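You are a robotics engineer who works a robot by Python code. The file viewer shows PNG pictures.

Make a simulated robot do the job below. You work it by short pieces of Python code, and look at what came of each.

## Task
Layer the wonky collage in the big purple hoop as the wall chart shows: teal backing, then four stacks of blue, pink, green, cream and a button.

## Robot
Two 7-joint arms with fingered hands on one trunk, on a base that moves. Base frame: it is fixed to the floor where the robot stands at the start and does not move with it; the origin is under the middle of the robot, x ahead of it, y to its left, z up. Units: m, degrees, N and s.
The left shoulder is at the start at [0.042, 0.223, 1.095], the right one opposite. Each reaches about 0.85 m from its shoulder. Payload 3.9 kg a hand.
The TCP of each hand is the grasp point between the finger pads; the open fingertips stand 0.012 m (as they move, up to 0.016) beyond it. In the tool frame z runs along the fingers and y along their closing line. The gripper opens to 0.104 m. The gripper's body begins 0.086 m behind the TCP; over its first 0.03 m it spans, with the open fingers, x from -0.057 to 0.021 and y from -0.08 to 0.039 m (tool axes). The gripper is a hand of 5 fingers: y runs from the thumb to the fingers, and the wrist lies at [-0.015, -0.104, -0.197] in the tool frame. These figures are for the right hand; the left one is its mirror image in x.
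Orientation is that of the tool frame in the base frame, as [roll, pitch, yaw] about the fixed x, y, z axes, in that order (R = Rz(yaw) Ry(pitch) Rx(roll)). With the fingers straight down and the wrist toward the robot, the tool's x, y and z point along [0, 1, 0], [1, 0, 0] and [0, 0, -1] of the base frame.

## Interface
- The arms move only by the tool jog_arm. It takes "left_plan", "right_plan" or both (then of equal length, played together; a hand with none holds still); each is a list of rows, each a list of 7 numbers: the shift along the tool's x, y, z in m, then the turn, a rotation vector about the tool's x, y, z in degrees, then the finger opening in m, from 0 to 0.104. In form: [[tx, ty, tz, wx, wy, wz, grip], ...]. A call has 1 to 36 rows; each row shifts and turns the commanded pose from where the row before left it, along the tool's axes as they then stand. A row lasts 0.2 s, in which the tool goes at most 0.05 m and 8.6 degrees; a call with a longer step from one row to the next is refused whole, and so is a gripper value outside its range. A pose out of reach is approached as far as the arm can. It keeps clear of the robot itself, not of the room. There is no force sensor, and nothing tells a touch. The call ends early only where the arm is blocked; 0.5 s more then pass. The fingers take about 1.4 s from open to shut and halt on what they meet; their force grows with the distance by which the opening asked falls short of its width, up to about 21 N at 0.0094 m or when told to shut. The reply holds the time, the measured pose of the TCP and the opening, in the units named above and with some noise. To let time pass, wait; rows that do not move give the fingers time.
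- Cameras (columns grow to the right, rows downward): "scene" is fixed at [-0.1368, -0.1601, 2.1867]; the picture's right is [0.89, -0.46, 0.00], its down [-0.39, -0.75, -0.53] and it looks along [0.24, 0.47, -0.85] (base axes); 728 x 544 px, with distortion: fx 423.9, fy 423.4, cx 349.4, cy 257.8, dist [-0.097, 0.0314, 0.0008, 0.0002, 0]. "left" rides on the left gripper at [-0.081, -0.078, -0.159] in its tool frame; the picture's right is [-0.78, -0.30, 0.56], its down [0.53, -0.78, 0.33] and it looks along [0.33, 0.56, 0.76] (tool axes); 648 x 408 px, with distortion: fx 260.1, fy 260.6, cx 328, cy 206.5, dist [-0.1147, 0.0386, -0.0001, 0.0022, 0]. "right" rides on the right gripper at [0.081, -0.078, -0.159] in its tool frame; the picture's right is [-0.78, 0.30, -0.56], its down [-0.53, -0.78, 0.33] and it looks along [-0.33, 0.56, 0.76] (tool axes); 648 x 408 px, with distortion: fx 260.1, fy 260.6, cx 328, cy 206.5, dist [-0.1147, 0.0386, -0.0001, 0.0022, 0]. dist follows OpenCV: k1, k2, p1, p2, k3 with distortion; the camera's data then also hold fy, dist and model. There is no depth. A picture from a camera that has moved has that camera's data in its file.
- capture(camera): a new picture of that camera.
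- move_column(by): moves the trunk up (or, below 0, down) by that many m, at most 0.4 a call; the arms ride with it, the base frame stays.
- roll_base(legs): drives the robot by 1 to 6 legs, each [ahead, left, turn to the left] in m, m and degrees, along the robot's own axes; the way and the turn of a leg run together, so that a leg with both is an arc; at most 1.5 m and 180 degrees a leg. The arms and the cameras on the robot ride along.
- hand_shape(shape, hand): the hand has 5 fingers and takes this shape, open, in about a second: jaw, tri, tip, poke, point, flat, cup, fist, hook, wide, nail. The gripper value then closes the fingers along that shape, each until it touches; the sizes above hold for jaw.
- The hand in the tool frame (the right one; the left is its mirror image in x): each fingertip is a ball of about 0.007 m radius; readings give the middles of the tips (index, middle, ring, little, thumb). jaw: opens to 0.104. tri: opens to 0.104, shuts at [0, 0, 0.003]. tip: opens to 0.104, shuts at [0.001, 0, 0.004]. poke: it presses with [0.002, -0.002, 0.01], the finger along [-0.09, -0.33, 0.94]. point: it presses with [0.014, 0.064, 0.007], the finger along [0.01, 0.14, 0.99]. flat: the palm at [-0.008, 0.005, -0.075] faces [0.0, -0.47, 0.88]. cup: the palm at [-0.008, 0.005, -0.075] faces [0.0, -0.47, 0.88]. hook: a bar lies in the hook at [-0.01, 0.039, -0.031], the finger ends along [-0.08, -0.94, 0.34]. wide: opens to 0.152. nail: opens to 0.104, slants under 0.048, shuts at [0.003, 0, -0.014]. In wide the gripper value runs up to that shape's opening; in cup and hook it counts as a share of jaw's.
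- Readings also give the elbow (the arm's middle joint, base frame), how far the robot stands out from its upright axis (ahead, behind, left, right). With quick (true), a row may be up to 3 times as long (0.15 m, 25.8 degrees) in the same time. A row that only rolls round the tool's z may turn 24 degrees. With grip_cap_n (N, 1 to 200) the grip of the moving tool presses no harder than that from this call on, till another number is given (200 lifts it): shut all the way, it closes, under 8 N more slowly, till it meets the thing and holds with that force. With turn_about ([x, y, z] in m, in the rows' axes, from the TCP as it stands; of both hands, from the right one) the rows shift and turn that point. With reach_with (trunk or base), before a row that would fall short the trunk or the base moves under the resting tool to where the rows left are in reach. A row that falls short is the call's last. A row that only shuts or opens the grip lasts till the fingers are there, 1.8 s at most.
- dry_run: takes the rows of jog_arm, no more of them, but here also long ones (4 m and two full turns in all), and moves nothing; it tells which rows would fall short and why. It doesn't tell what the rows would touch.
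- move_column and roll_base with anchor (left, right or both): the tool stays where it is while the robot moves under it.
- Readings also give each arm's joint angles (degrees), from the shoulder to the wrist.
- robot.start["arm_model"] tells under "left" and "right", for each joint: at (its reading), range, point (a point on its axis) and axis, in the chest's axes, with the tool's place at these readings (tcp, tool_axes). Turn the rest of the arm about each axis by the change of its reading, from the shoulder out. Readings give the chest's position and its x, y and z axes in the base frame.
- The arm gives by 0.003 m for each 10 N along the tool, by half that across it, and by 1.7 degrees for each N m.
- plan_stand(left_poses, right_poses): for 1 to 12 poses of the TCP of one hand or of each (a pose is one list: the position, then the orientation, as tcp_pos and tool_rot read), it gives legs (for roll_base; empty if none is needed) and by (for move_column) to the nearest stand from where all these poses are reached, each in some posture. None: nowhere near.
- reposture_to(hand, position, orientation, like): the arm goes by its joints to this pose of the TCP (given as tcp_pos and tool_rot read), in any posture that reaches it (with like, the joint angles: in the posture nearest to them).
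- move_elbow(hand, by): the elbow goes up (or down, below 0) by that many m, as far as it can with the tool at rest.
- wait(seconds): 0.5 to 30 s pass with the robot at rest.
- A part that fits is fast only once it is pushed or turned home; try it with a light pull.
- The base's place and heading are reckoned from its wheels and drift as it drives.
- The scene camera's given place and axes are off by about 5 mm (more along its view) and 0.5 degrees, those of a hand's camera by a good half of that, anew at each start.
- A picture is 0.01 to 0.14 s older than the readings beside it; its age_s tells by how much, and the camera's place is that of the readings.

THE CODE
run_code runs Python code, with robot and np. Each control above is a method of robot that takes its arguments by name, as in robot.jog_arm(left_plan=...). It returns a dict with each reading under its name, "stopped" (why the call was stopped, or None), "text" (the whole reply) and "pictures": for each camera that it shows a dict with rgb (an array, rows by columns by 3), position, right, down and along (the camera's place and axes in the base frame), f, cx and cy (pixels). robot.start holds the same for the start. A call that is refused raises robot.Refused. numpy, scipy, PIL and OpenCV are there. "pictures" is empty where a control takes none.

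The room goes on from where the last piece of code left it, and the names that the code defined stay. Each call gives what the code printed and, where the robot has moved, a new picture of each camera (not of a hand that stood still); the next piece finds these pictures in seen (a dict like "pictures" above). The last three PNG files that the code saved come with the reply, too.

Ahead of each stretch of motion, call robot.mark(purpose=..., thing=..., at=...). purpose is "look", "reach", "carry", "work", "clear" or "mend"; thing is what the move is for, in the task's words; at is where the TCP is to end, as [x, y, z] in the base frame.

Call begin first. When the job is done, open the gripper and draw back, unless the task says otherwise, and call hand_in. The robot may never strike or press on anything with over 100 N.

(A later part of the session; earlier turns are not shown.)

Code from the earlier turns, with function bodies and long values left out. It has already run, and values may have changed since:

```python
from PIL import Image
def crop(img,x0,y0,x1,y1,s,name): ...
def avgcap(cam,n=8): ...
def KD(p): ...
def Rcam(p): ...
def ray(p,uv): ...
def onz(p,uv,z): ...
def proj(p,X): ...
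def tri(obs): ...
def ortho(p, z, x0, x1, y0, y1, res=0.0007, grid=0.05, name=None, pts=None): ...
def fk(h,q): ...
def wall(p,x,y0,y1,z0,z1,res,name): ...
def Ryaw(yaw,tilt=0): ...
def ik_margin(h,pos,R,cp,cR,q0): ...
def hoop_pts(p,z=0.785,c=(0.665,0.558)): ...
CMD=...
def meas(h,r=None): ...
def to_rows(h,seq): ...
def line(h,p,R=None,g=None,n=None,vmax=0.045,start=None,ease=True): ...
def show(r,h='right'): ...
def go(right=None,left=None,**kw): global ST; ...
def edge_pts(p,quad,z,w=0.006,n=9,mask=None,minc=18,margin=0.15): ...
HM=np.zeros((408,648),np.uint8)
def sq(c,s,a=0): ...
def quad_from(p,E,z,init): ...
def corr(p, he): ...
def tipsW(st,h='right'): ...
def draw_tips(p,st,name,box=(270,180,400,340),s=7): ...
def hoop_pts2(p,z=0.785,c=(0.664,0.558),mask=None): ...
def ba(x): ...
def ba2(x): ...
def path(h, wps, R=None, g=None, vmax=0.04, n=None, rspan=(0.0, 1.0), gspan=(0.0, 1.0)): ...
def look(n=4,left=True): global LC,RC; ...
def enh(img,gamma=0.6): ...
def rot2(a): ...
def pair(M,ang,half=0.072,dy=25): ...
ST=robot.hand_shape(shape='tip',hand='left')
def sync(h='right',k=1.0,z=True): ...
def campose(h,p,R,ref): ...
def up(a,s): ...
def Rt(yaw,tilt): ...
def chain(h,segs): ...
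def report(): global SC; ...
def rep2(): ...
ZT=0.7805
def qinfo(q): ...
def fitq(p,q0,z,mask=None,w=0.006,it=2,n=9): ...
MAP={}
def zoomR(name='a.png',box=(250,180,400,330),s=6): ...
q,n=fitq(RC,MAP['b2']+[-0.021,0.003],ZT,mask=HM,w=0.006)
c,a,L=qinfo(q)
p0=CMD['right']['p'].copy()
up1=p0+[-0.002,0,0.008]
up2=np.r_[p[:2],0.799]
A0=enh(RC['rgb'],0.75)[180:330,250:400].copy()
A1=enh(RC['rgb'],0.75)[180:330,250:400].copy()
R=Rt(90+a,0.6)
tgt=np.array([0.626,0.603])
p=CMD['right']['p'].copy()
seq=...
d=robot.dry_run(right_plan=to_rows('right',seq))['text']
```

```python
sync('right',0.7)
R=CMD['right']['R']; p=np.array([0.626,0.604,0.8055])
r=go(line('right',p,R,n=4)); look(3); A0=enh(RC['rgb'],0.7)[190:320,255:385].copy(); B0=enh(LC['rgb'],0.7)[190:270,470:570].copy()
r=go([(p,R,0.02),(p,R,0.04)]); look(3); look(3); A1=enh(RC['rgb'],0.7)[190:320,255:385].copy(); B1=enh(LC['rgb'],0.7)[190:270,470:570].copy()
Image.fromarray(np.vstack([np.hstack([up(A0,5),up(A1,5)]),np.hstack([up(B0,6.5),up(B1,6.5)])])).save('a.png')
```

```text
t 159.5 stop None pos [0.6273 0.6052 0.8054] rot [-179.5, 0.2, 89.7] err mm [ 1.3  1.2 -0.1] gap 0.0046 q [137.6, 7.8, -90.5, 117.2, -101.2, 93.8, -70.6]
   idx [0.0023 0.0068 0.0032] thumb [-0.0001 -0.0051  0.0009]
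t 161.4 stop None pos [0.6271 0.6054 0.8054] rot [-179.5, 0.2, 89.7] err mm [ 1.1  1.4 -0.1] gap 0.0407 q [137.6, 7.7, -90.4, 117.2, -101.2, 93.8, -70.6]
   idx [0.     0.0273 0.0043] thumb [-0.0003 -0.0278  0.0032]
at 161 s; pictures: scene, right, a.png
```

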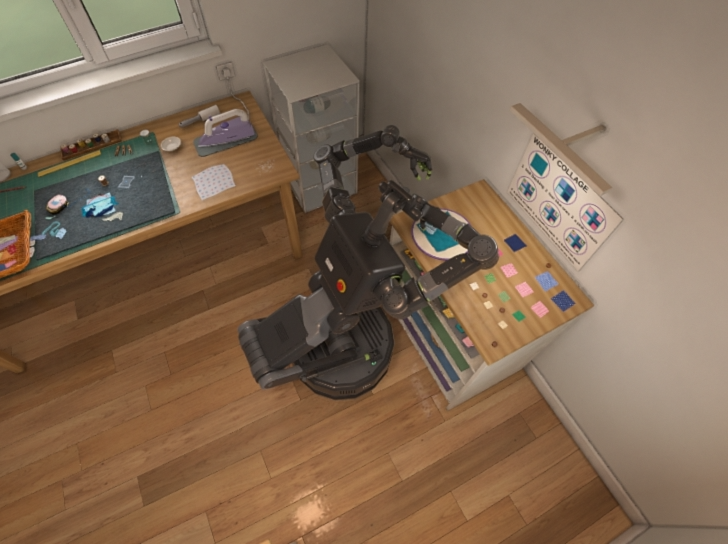

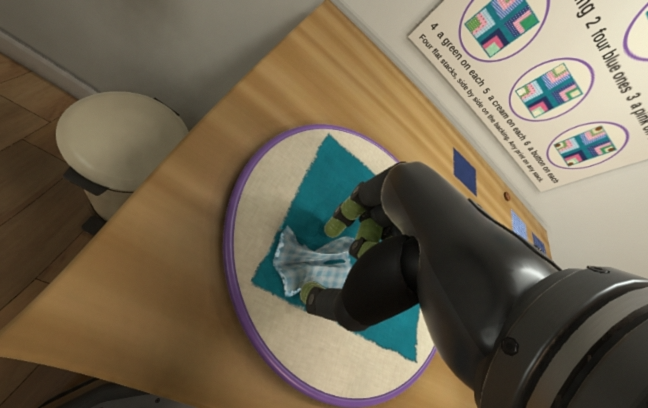

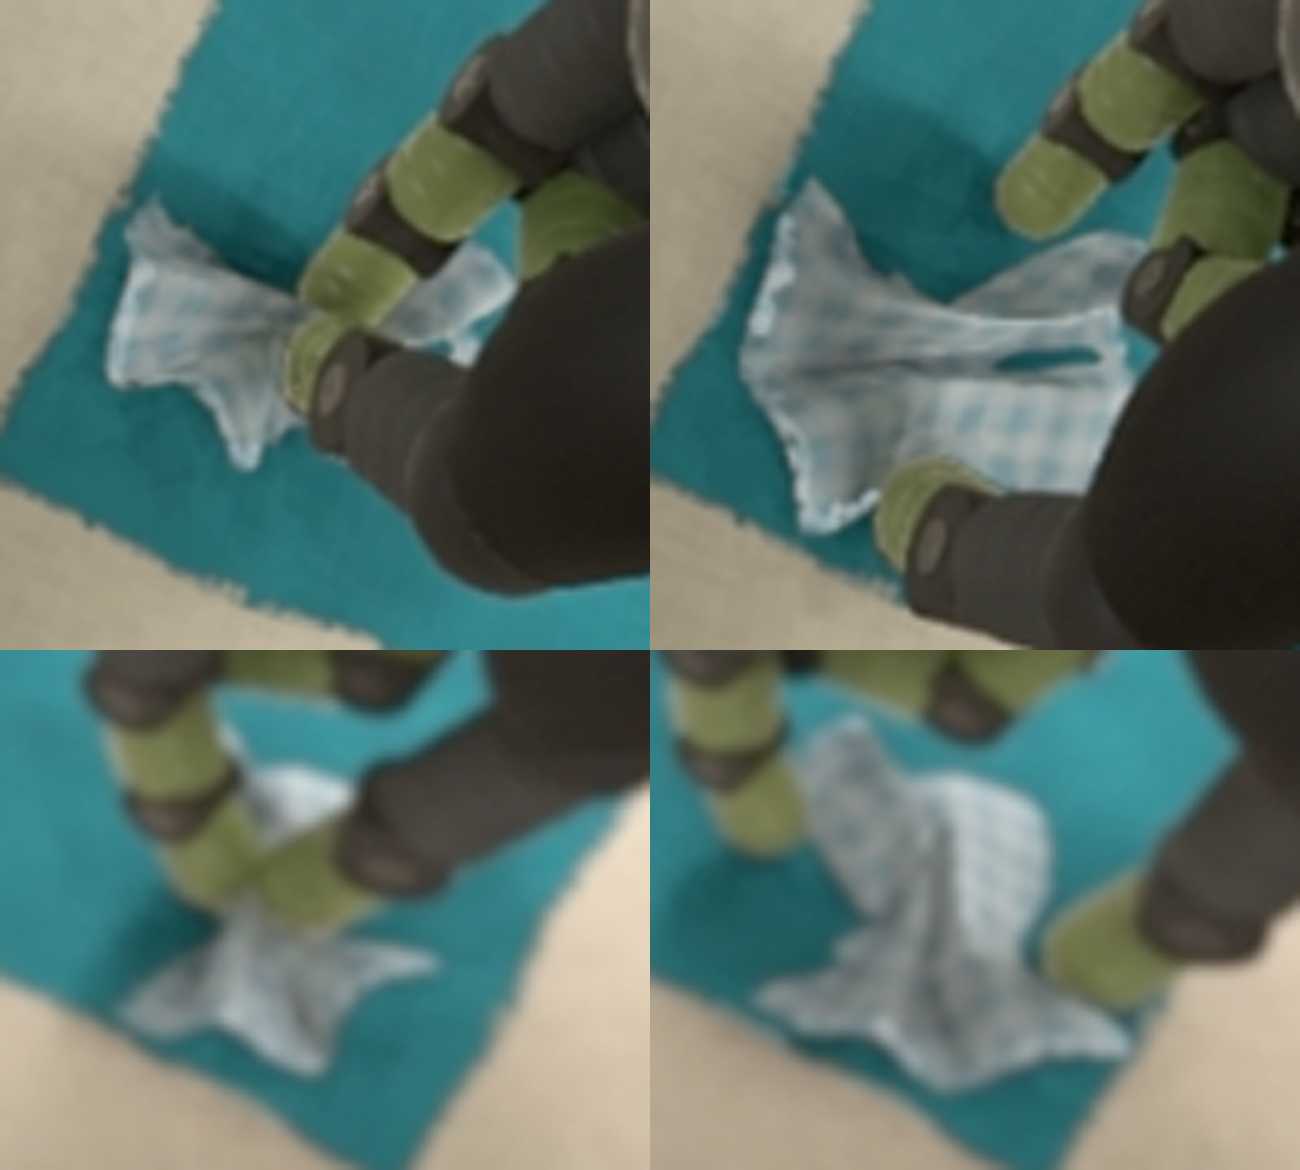

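```python
look(16)
crop(enh(RC['rgb'],0.7),265,210,375,315,11,'a.png'); crop(enh(LC['rgb'],0.7),478,192,558,265,14,'b.png')
im=ortho(RC,0.793,0.58,0.68,0.55,0.66,res=0.0001,grid=0.01,pts=tipsW(ST)[[0,4]]); Image.fromarray(enh(im,0.7)).save('c.png')
```

```text
at 161 s; pictures: a.png, b.png, c.png
```

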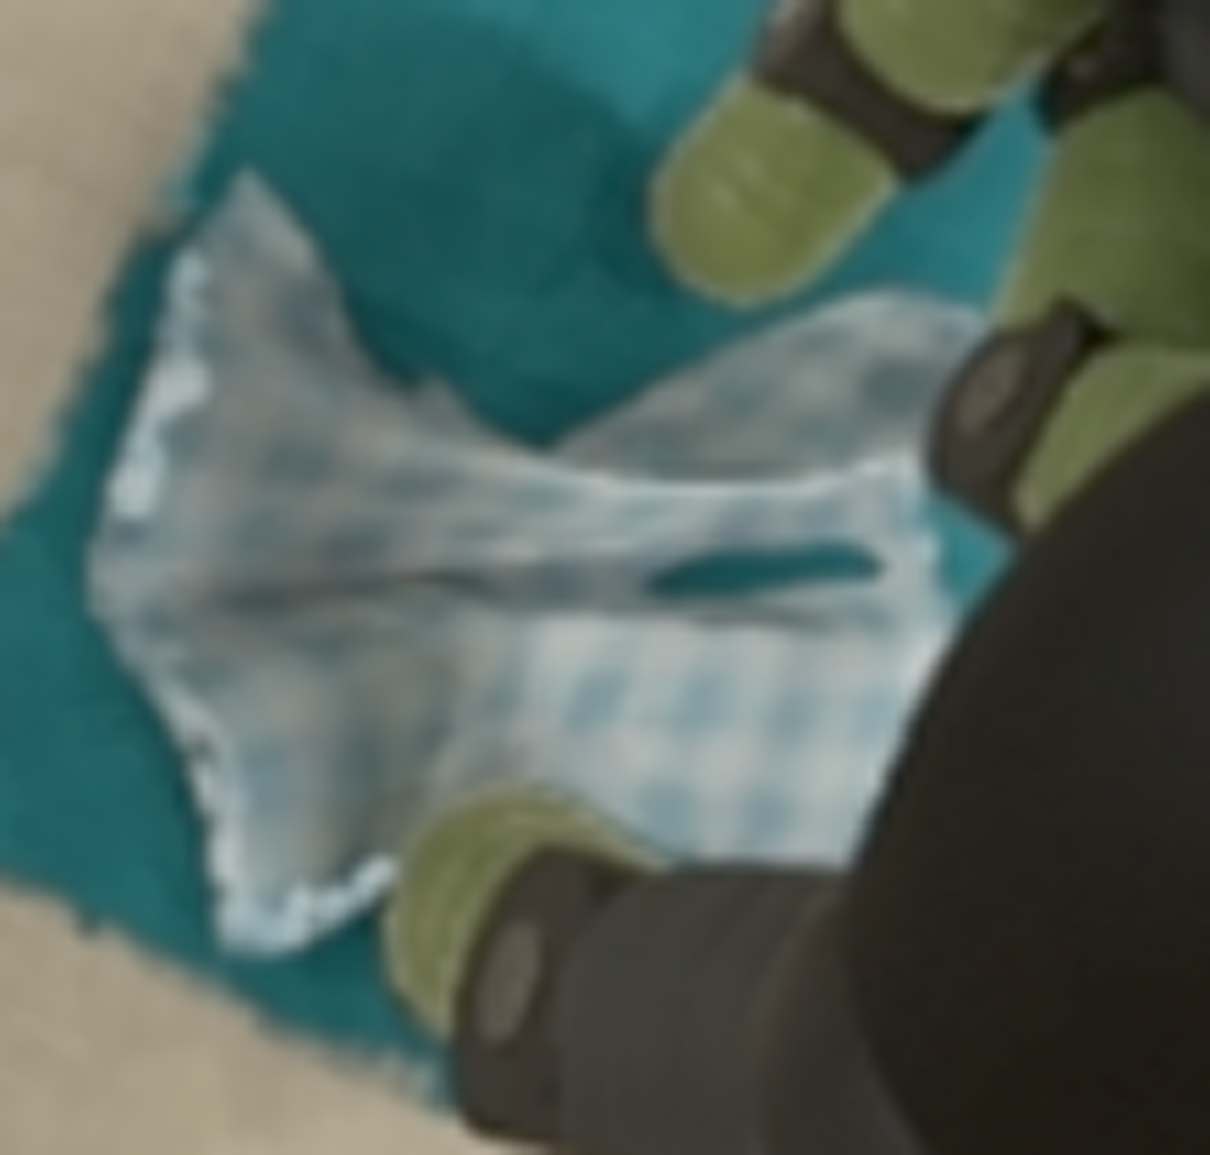

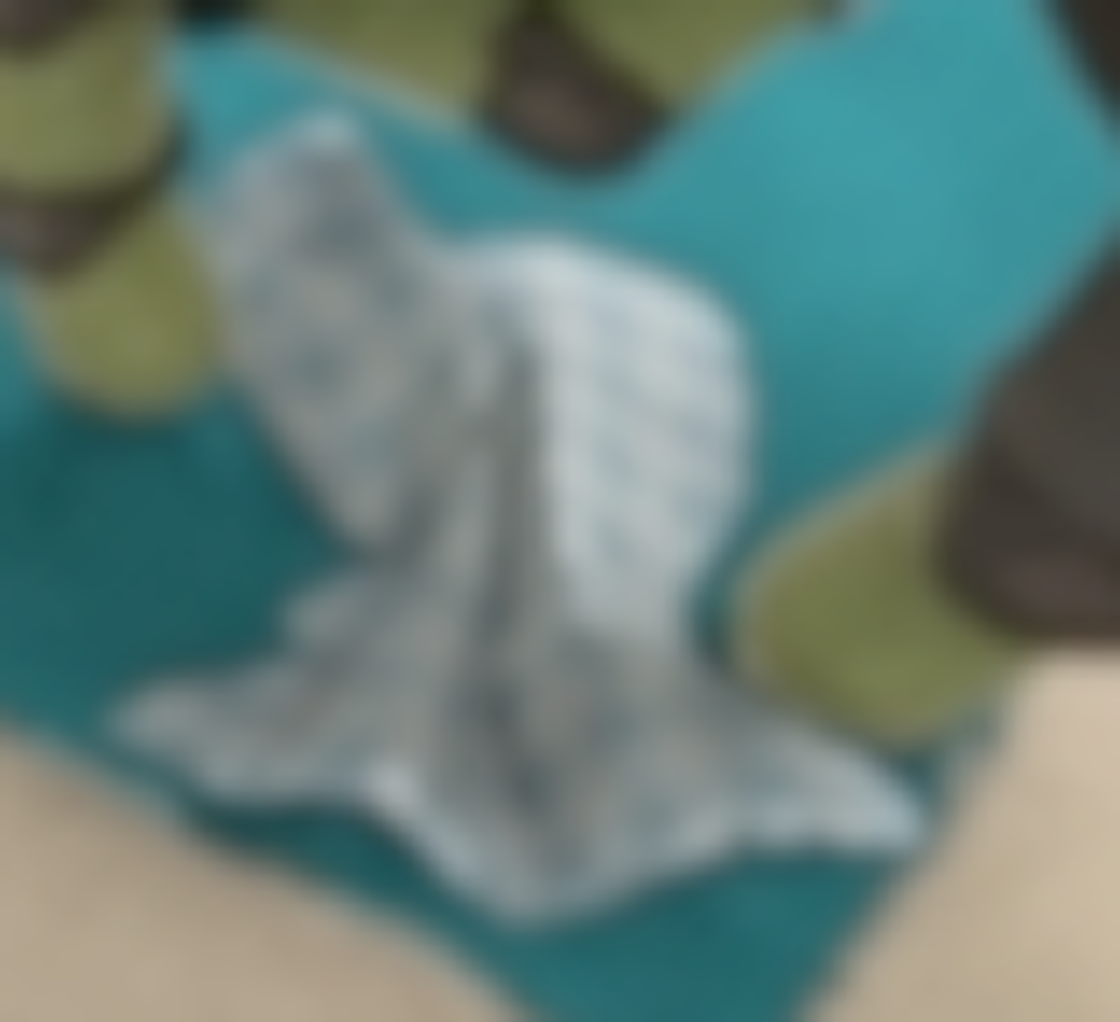

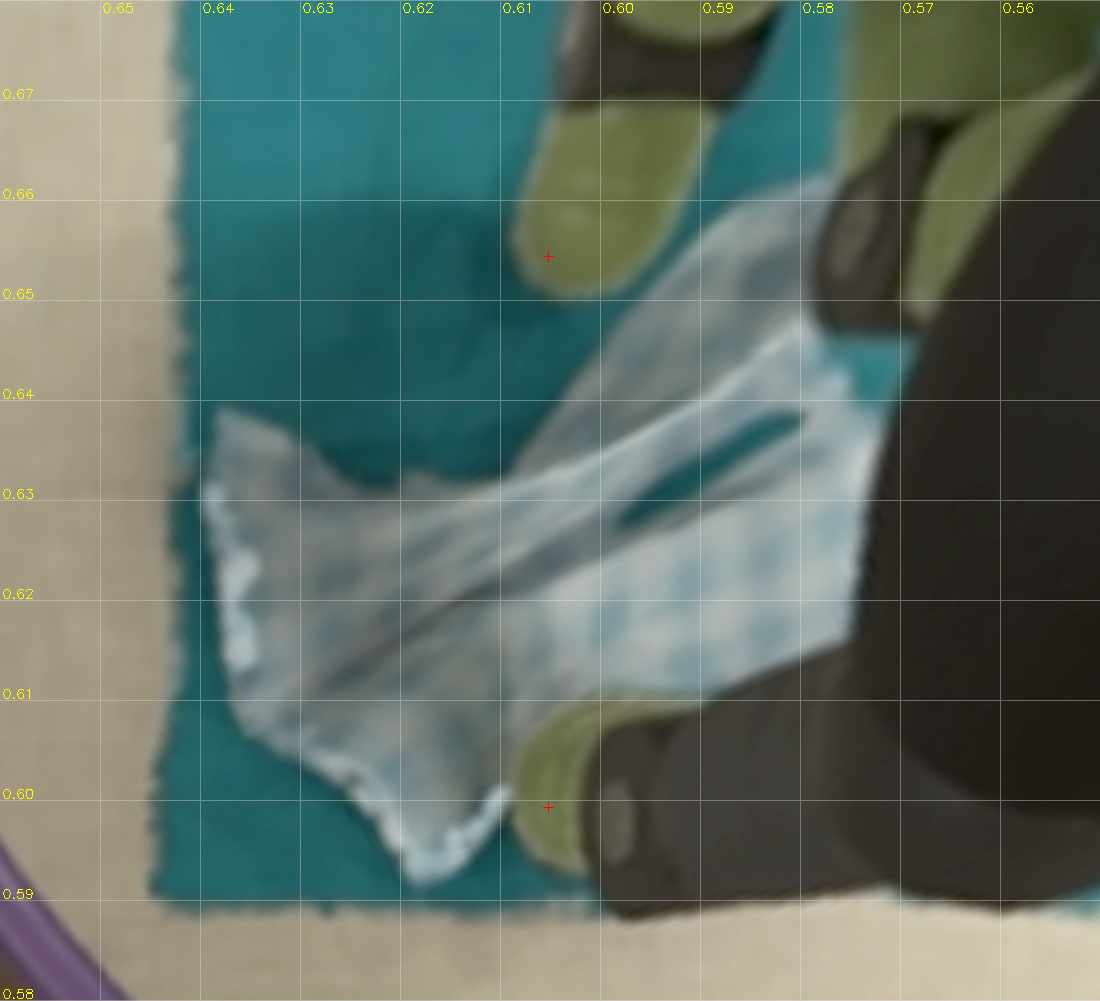

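```python
sync('right',0.7)
p=CMD['right']['p'].copy(); R=Rt(106,0.4); ph=np.array([0.631,0.587,0.822])
robot.mark(purpose="work",thing="light blue square",at=[0.631,0.587,0.80])
r=go(path('right',[p+[0,-0.002,0.014],ph],R,0.02,n=6,rspan=(0.3,1),gspan=(0.45,0.9))); look(8)
im=ortho(RC,0.793,0.58,0.68,0.55,0.66,res=0.00013,grid=0.01,pts=tipsW(ST)[[0,4]]); im2=ortho(LC,0.793,0.58,0.68,0.55,0.66,res=0.00013,grid=0.01,pts=tipsW(ST)[[0,4]])
Image.fromarray(enh(np.hstack([im,im2]),0.7)).save('c.png')
```

```text
t 163.1 stop None pos [0.6304 0.5868 0.82  ] rot [-179.8, -0.1, 106.2] err mm [-0.6 -0.2 -2. ] gap 0.0214 q [137.5, 17.2, -88.3, 121.9, -102.4, 84.7, -88.7]
   idx [0.0011 0.014  0.0035] thumb [ 0.0016 -0.0142  0.0026]
at 163 s; pictures: scene, right, c.png
```

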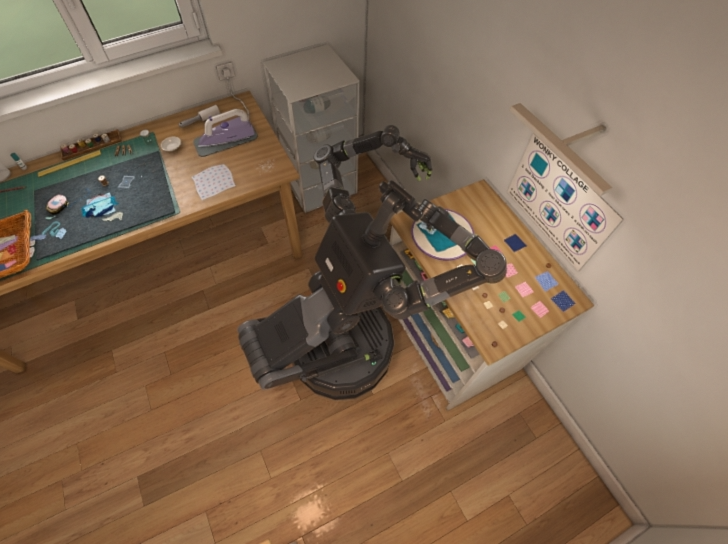

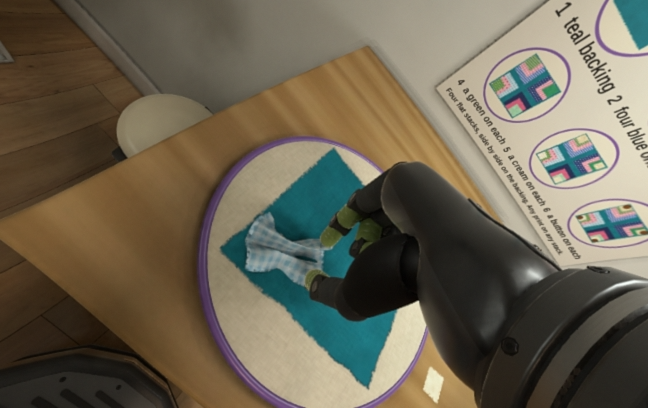

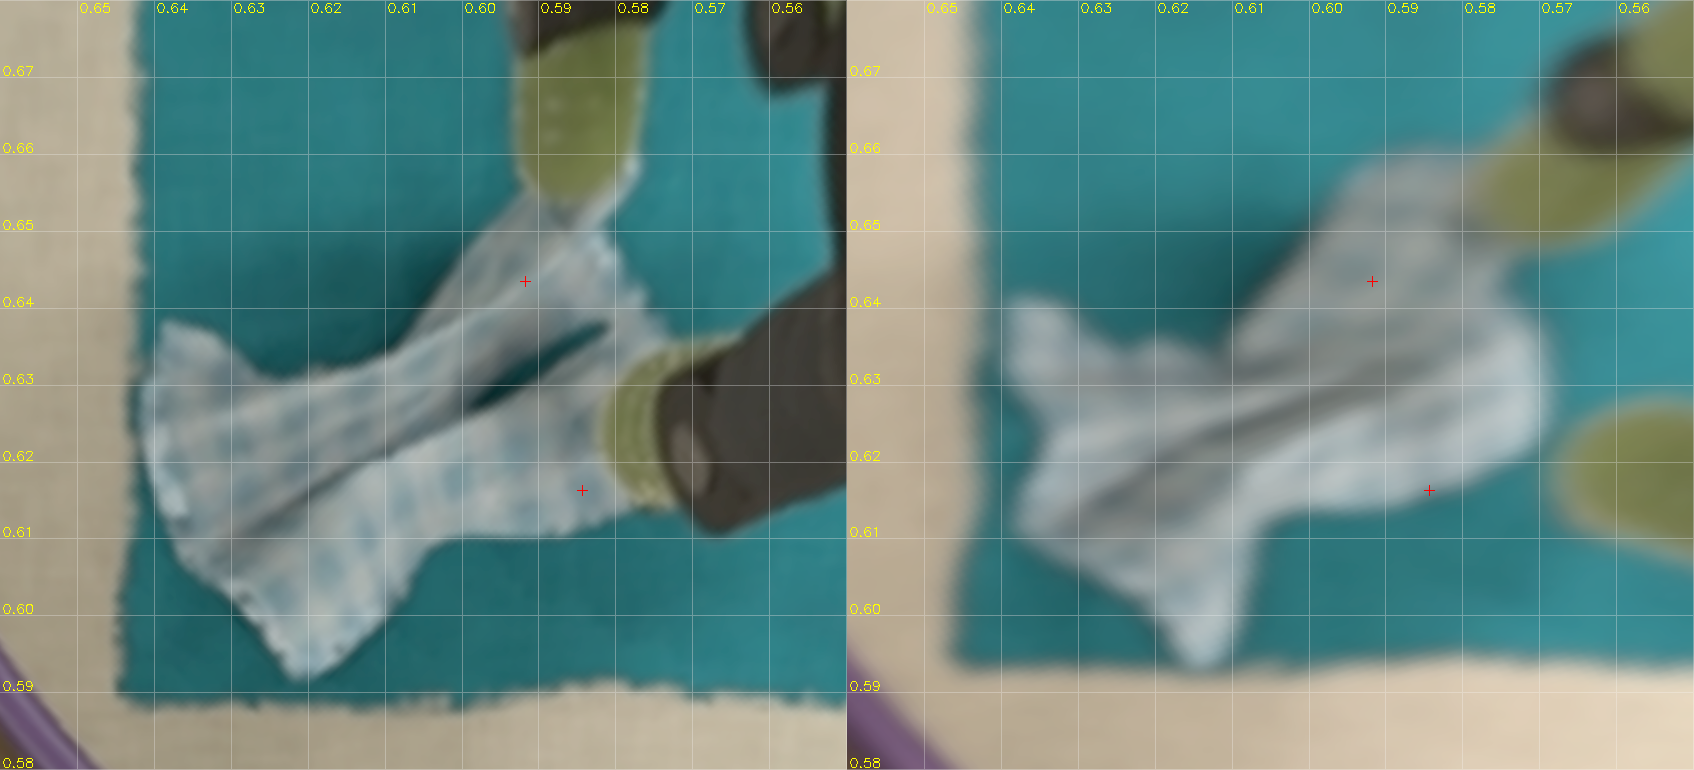

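```python
sync('right',0.7)
p=np.array([0.6325,0.591,0.7995]); R=Rt(102,0.4)
seq=line('right',p,R,0.02,n=4)
r=go(seq); look(2); A0=enh(RC['rgb'],0.7)[190:320,235:385].copy()
seq=line('right',[0.627,0.588,0.7995],Rt(90,0.4),0.04,n=6,ease=False)
r=go(seq); look(3); look(3); A1=enh(RC['rgb'],0.7)[190:320,235:385].copy()
Image.fromarray(np.hstack([up(A0,5),up(A1,5)])).save('a.png')
def rep3(x0,x1,y0,y1,z=0.793,res=0.00015,name='c.png'):
    P=tipsW(ST)[[0,4]]
    im=ortho(RC,z,x0,x1,y0,y1,res=res,grid=0.01,pts=P); im2=ortho(LC,z,x0,x1,y0,y1,res=res,grid=0.01,pts=P)
    Image.fromarray(enh(np.hstack([im,im2]),0.7)).save(name)
rep3(0.57,0.69,0.545,0.665)
```

```text
t 164.5 stop None pos [0.6346 0.5908 0.802 ] rot [-179.8, -0.1, 101.9] err mm [ 2.1 -0.2  2.5] gap 0.016 q [136.2, 14.9, -90.7, 121.4, -104.7, 86.1, -83.2]
   idx [0.0008 0.0156 0.0045] thumb [ 0.0005 -0.0179  0.0026]
t 166.2 stop None pos [0.6274 0.5887 0.8019] rot [-179.9, -0.1, 90.1] err mm [0.4 0.7 2.4] gap 0.0454 q [137.7, 10.9, -91.1, 120.4, -101.9, 92.9, -70.7]
   idx [-0.0006  0.0314  0.0038] thumb [ 0.0005 -0.0292  0.0027]
at 166 s; pictures: scene, right, a.png, c.png
```

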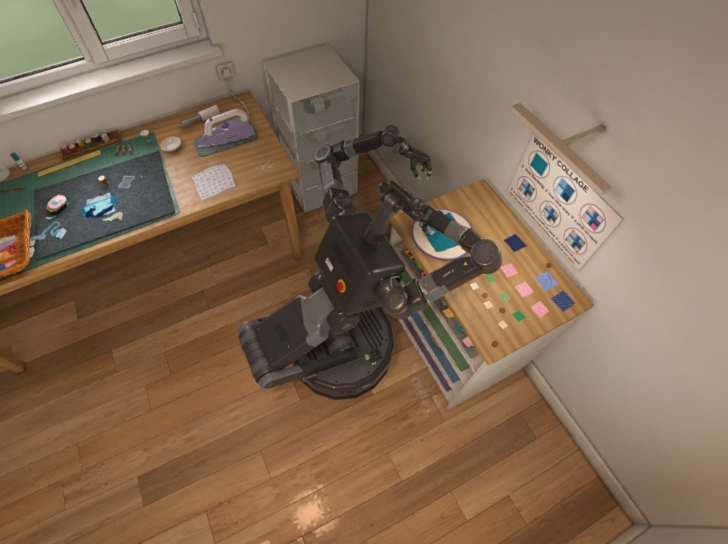

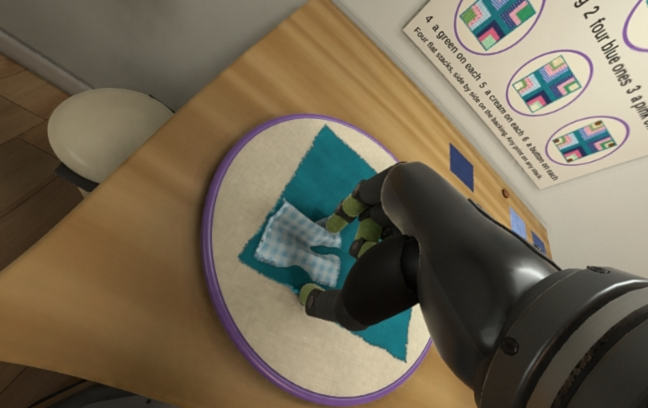

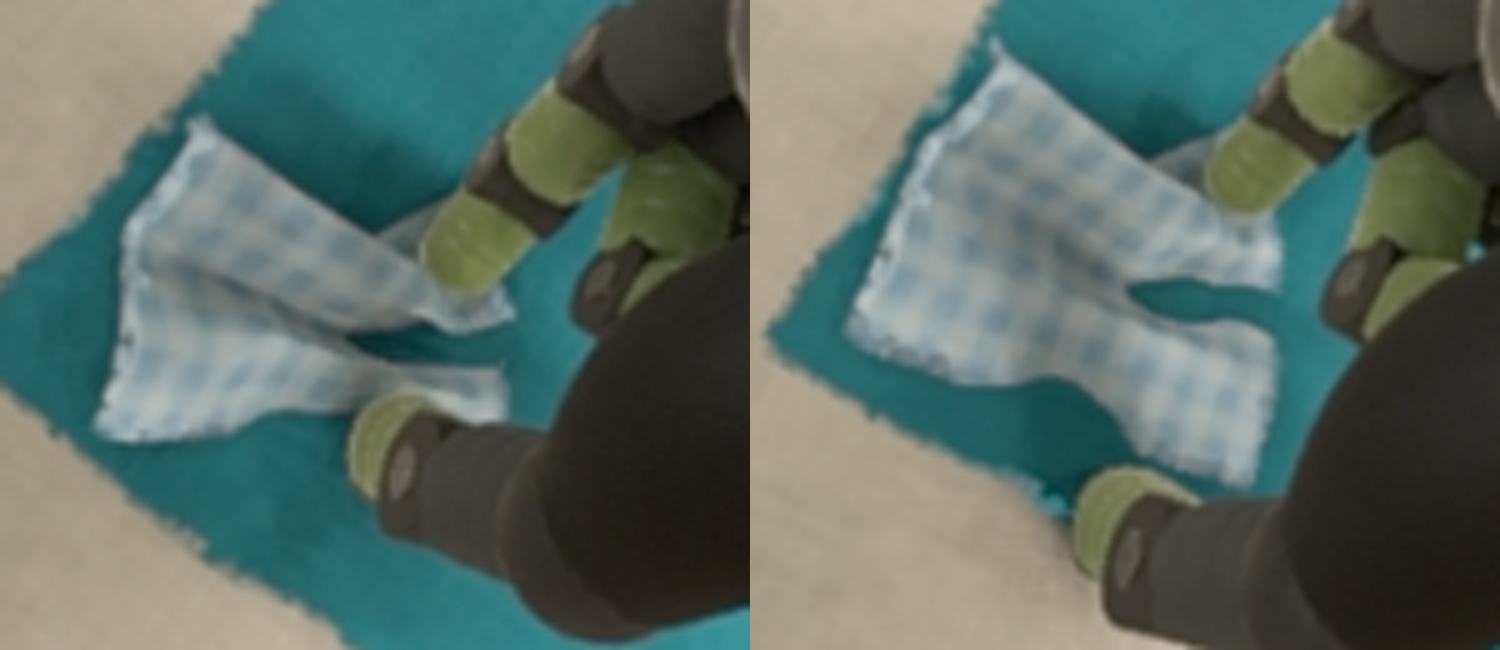

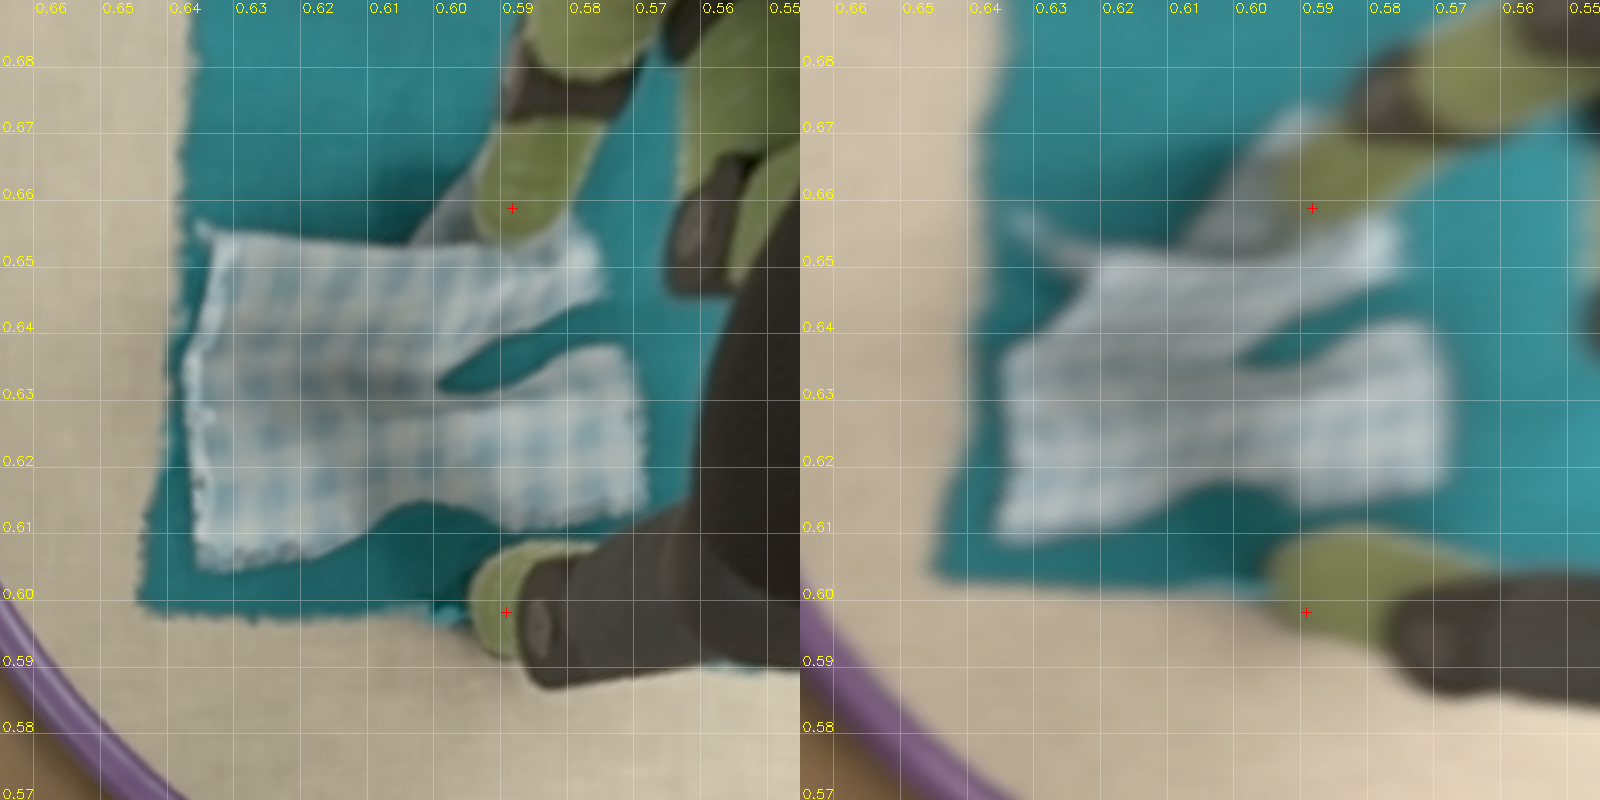

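```python
R=Rt(90,0.3); p=CMD['right']['p'].copy(); p1=np.array([0.6395,0.587,0.8005]); ph=p1+[0,0,0.012]
robot.mark(purpose="work",thing="light blue square",at=[0.627,0.587,0.80])
seq=[(p+[0,0,0.006],R,0.04),(p+[0.004,0,0.013],R,0.04),(ph,R,0.034),(ph,R,0.027)]+line('right',p1,R,0.027,n=3,start=(ph,R,0.027))
r=go(seq); look(2); A0=enh(RC['rgb'],0.7)[190:320,235:385].copy()
seq=line('right',[0.628,0.587,0.8005],R,0.04,n=4,ease=False)
r=go(seq); look(3); look(3); A1=enh(RC['rgb'],0.7)[190:320,235:385].copy()
Image.fromarray(np.hstack([up(A0,5),up(A1,5)])).save('a.png'); rep3(0.57,0.69,0.545,0.665)
```

```text
t 168.6 stop None pos [0.6401 0.5873 0.802 ] rot [-179.9, -0.1, 90.2] err mm [0.6 0.3 1.5] gap 0.0276 q [137.1, 11.8, -91.6, 118.8, -102.8, 92.2, -73.1]
   idx [0.     0.0198 0.004 ] thumb [ 0.     -0.0219  0.0034]
t 169.9 stop None pos [0.6285 0.587  0.8026] rot [-179.9, -0.1, 90.2] err mm [0.5 0.  2.1] gap 0.0421 q [137.5, 11.3, -90.9, 120.4, -102.1, 93.0, -71.1]
   idx [0.0004 0.0299 0.004 ] thumb [ 0.0005 -0.0275  0.0025]
at 170 s; pictures: scene, right, a.png, c.png
```

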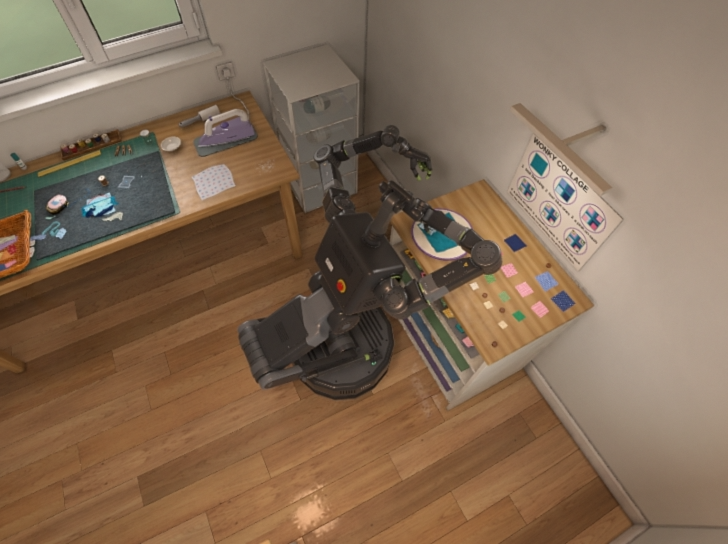

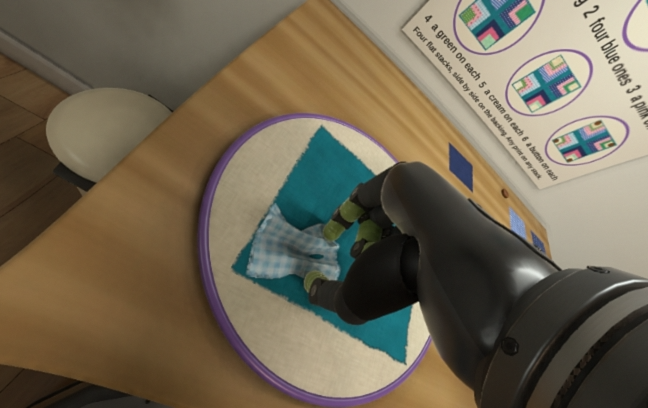

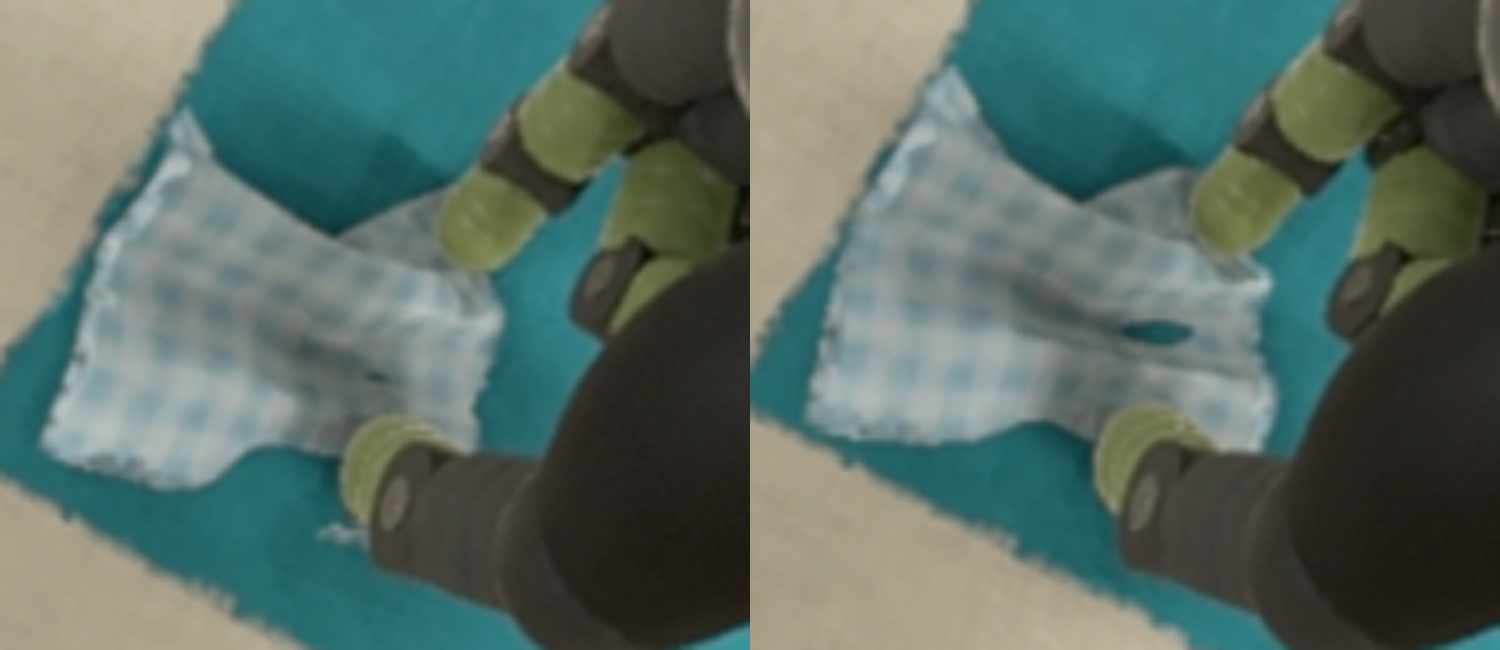

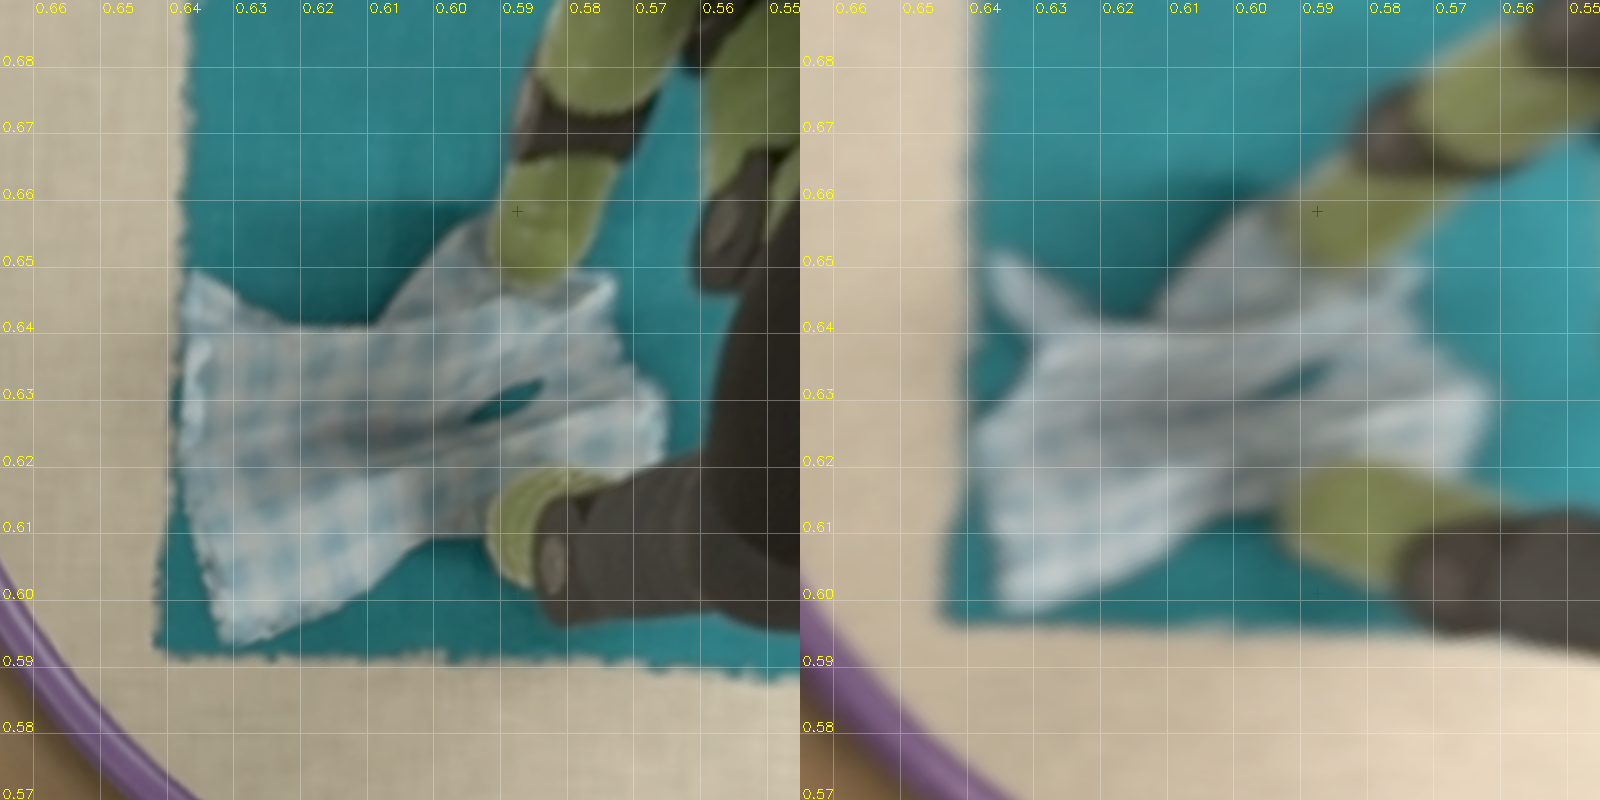

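```python
R=CMD['right']['R']; p=CMD['right']['p'].copy()
robot.mark(purpose="work",thing="light blue square",at=[0.624,0.587,0.825])
e=np.array([0.624,0.587,p[2]])
seq=[(0.5*(p+e),R,0.044),(e,R,0.048),(e+[0,0,0.003],R,0.052),(e+[0,0,0.012],R,0.052),(e+[0,0,0.022],R,0.052)]
r=go(seq); look(3); look(5); rep3(0.57,0.69,0.545,0.665); crop(enh(LC['rgb'],0.7),478,192,568,275,10,'b.png')
```

```text
t 171.8 stop None pos [0.6233 0.5871 0.8251] rot [-179.9, -0.1, 90.2] err mm [-0.7  0.1  2.6] gap 0.0512 q [139.5, 11.4, -88.2, 119.5, -98.9, 94.5, -72.4]
   idx [0.0001 0.0327 0.0039] thumb [ 0.0004 -0.0331  0.0034]
at 172 s; pictures: scene, right, c.png, b.png
```

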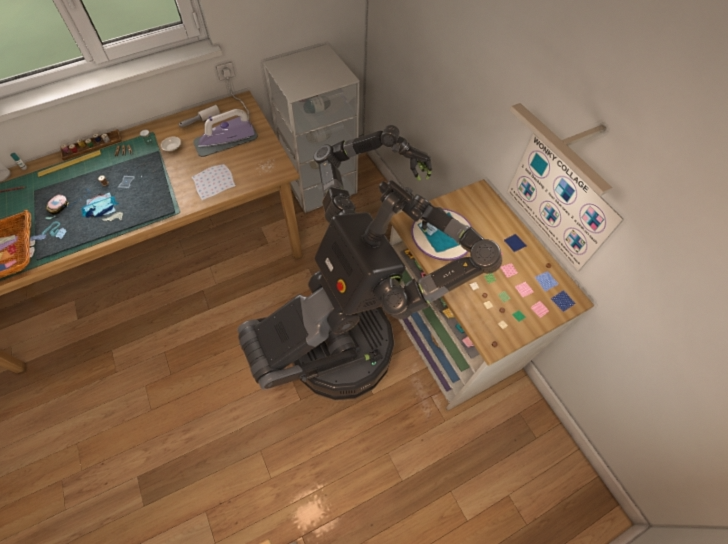

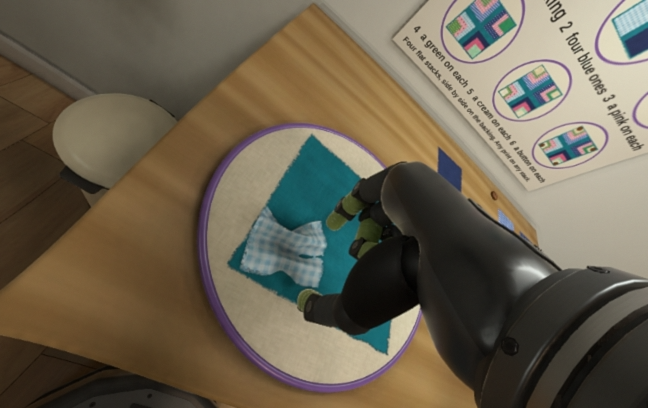

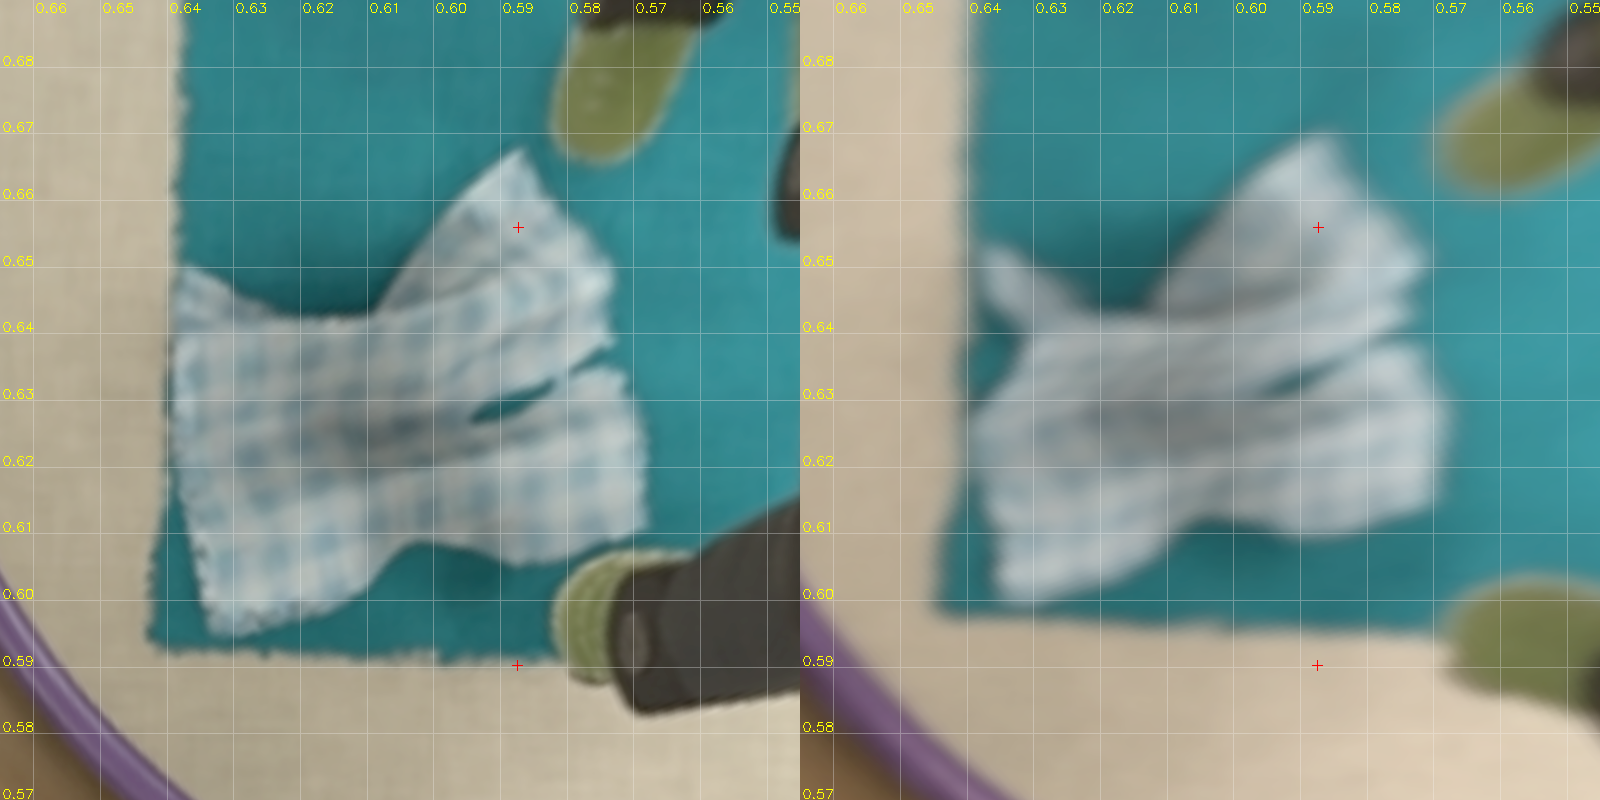

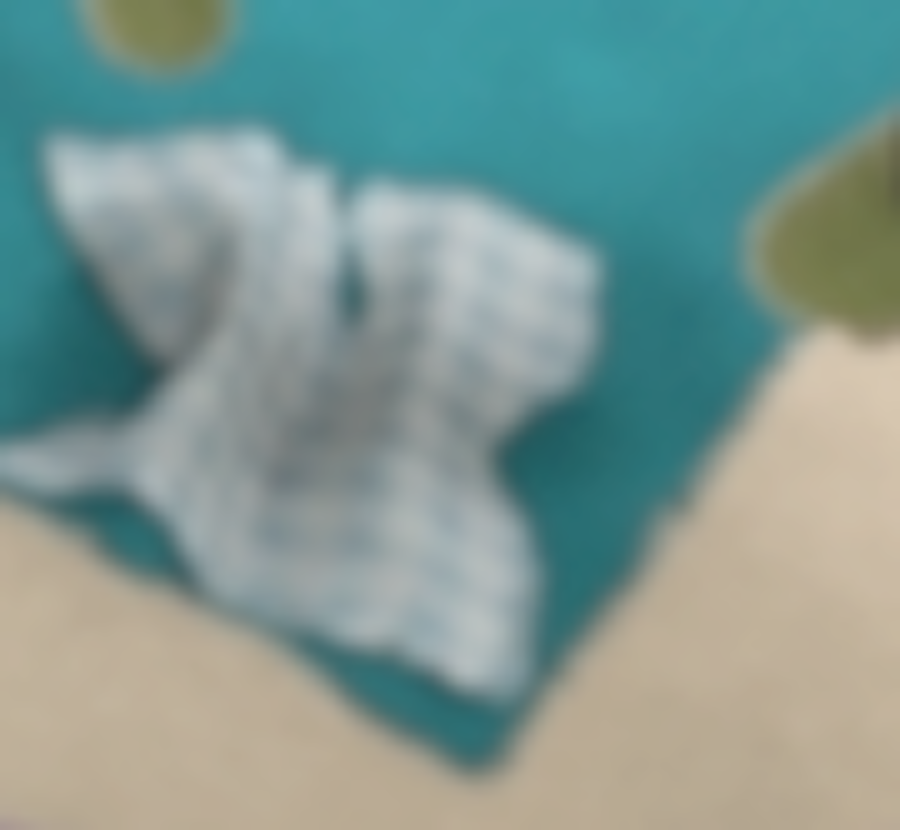

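```python
look(3)
rep3(0.57,0.70,0.54,0.67)
```

```text
at 172 s; pictures: c.png
```

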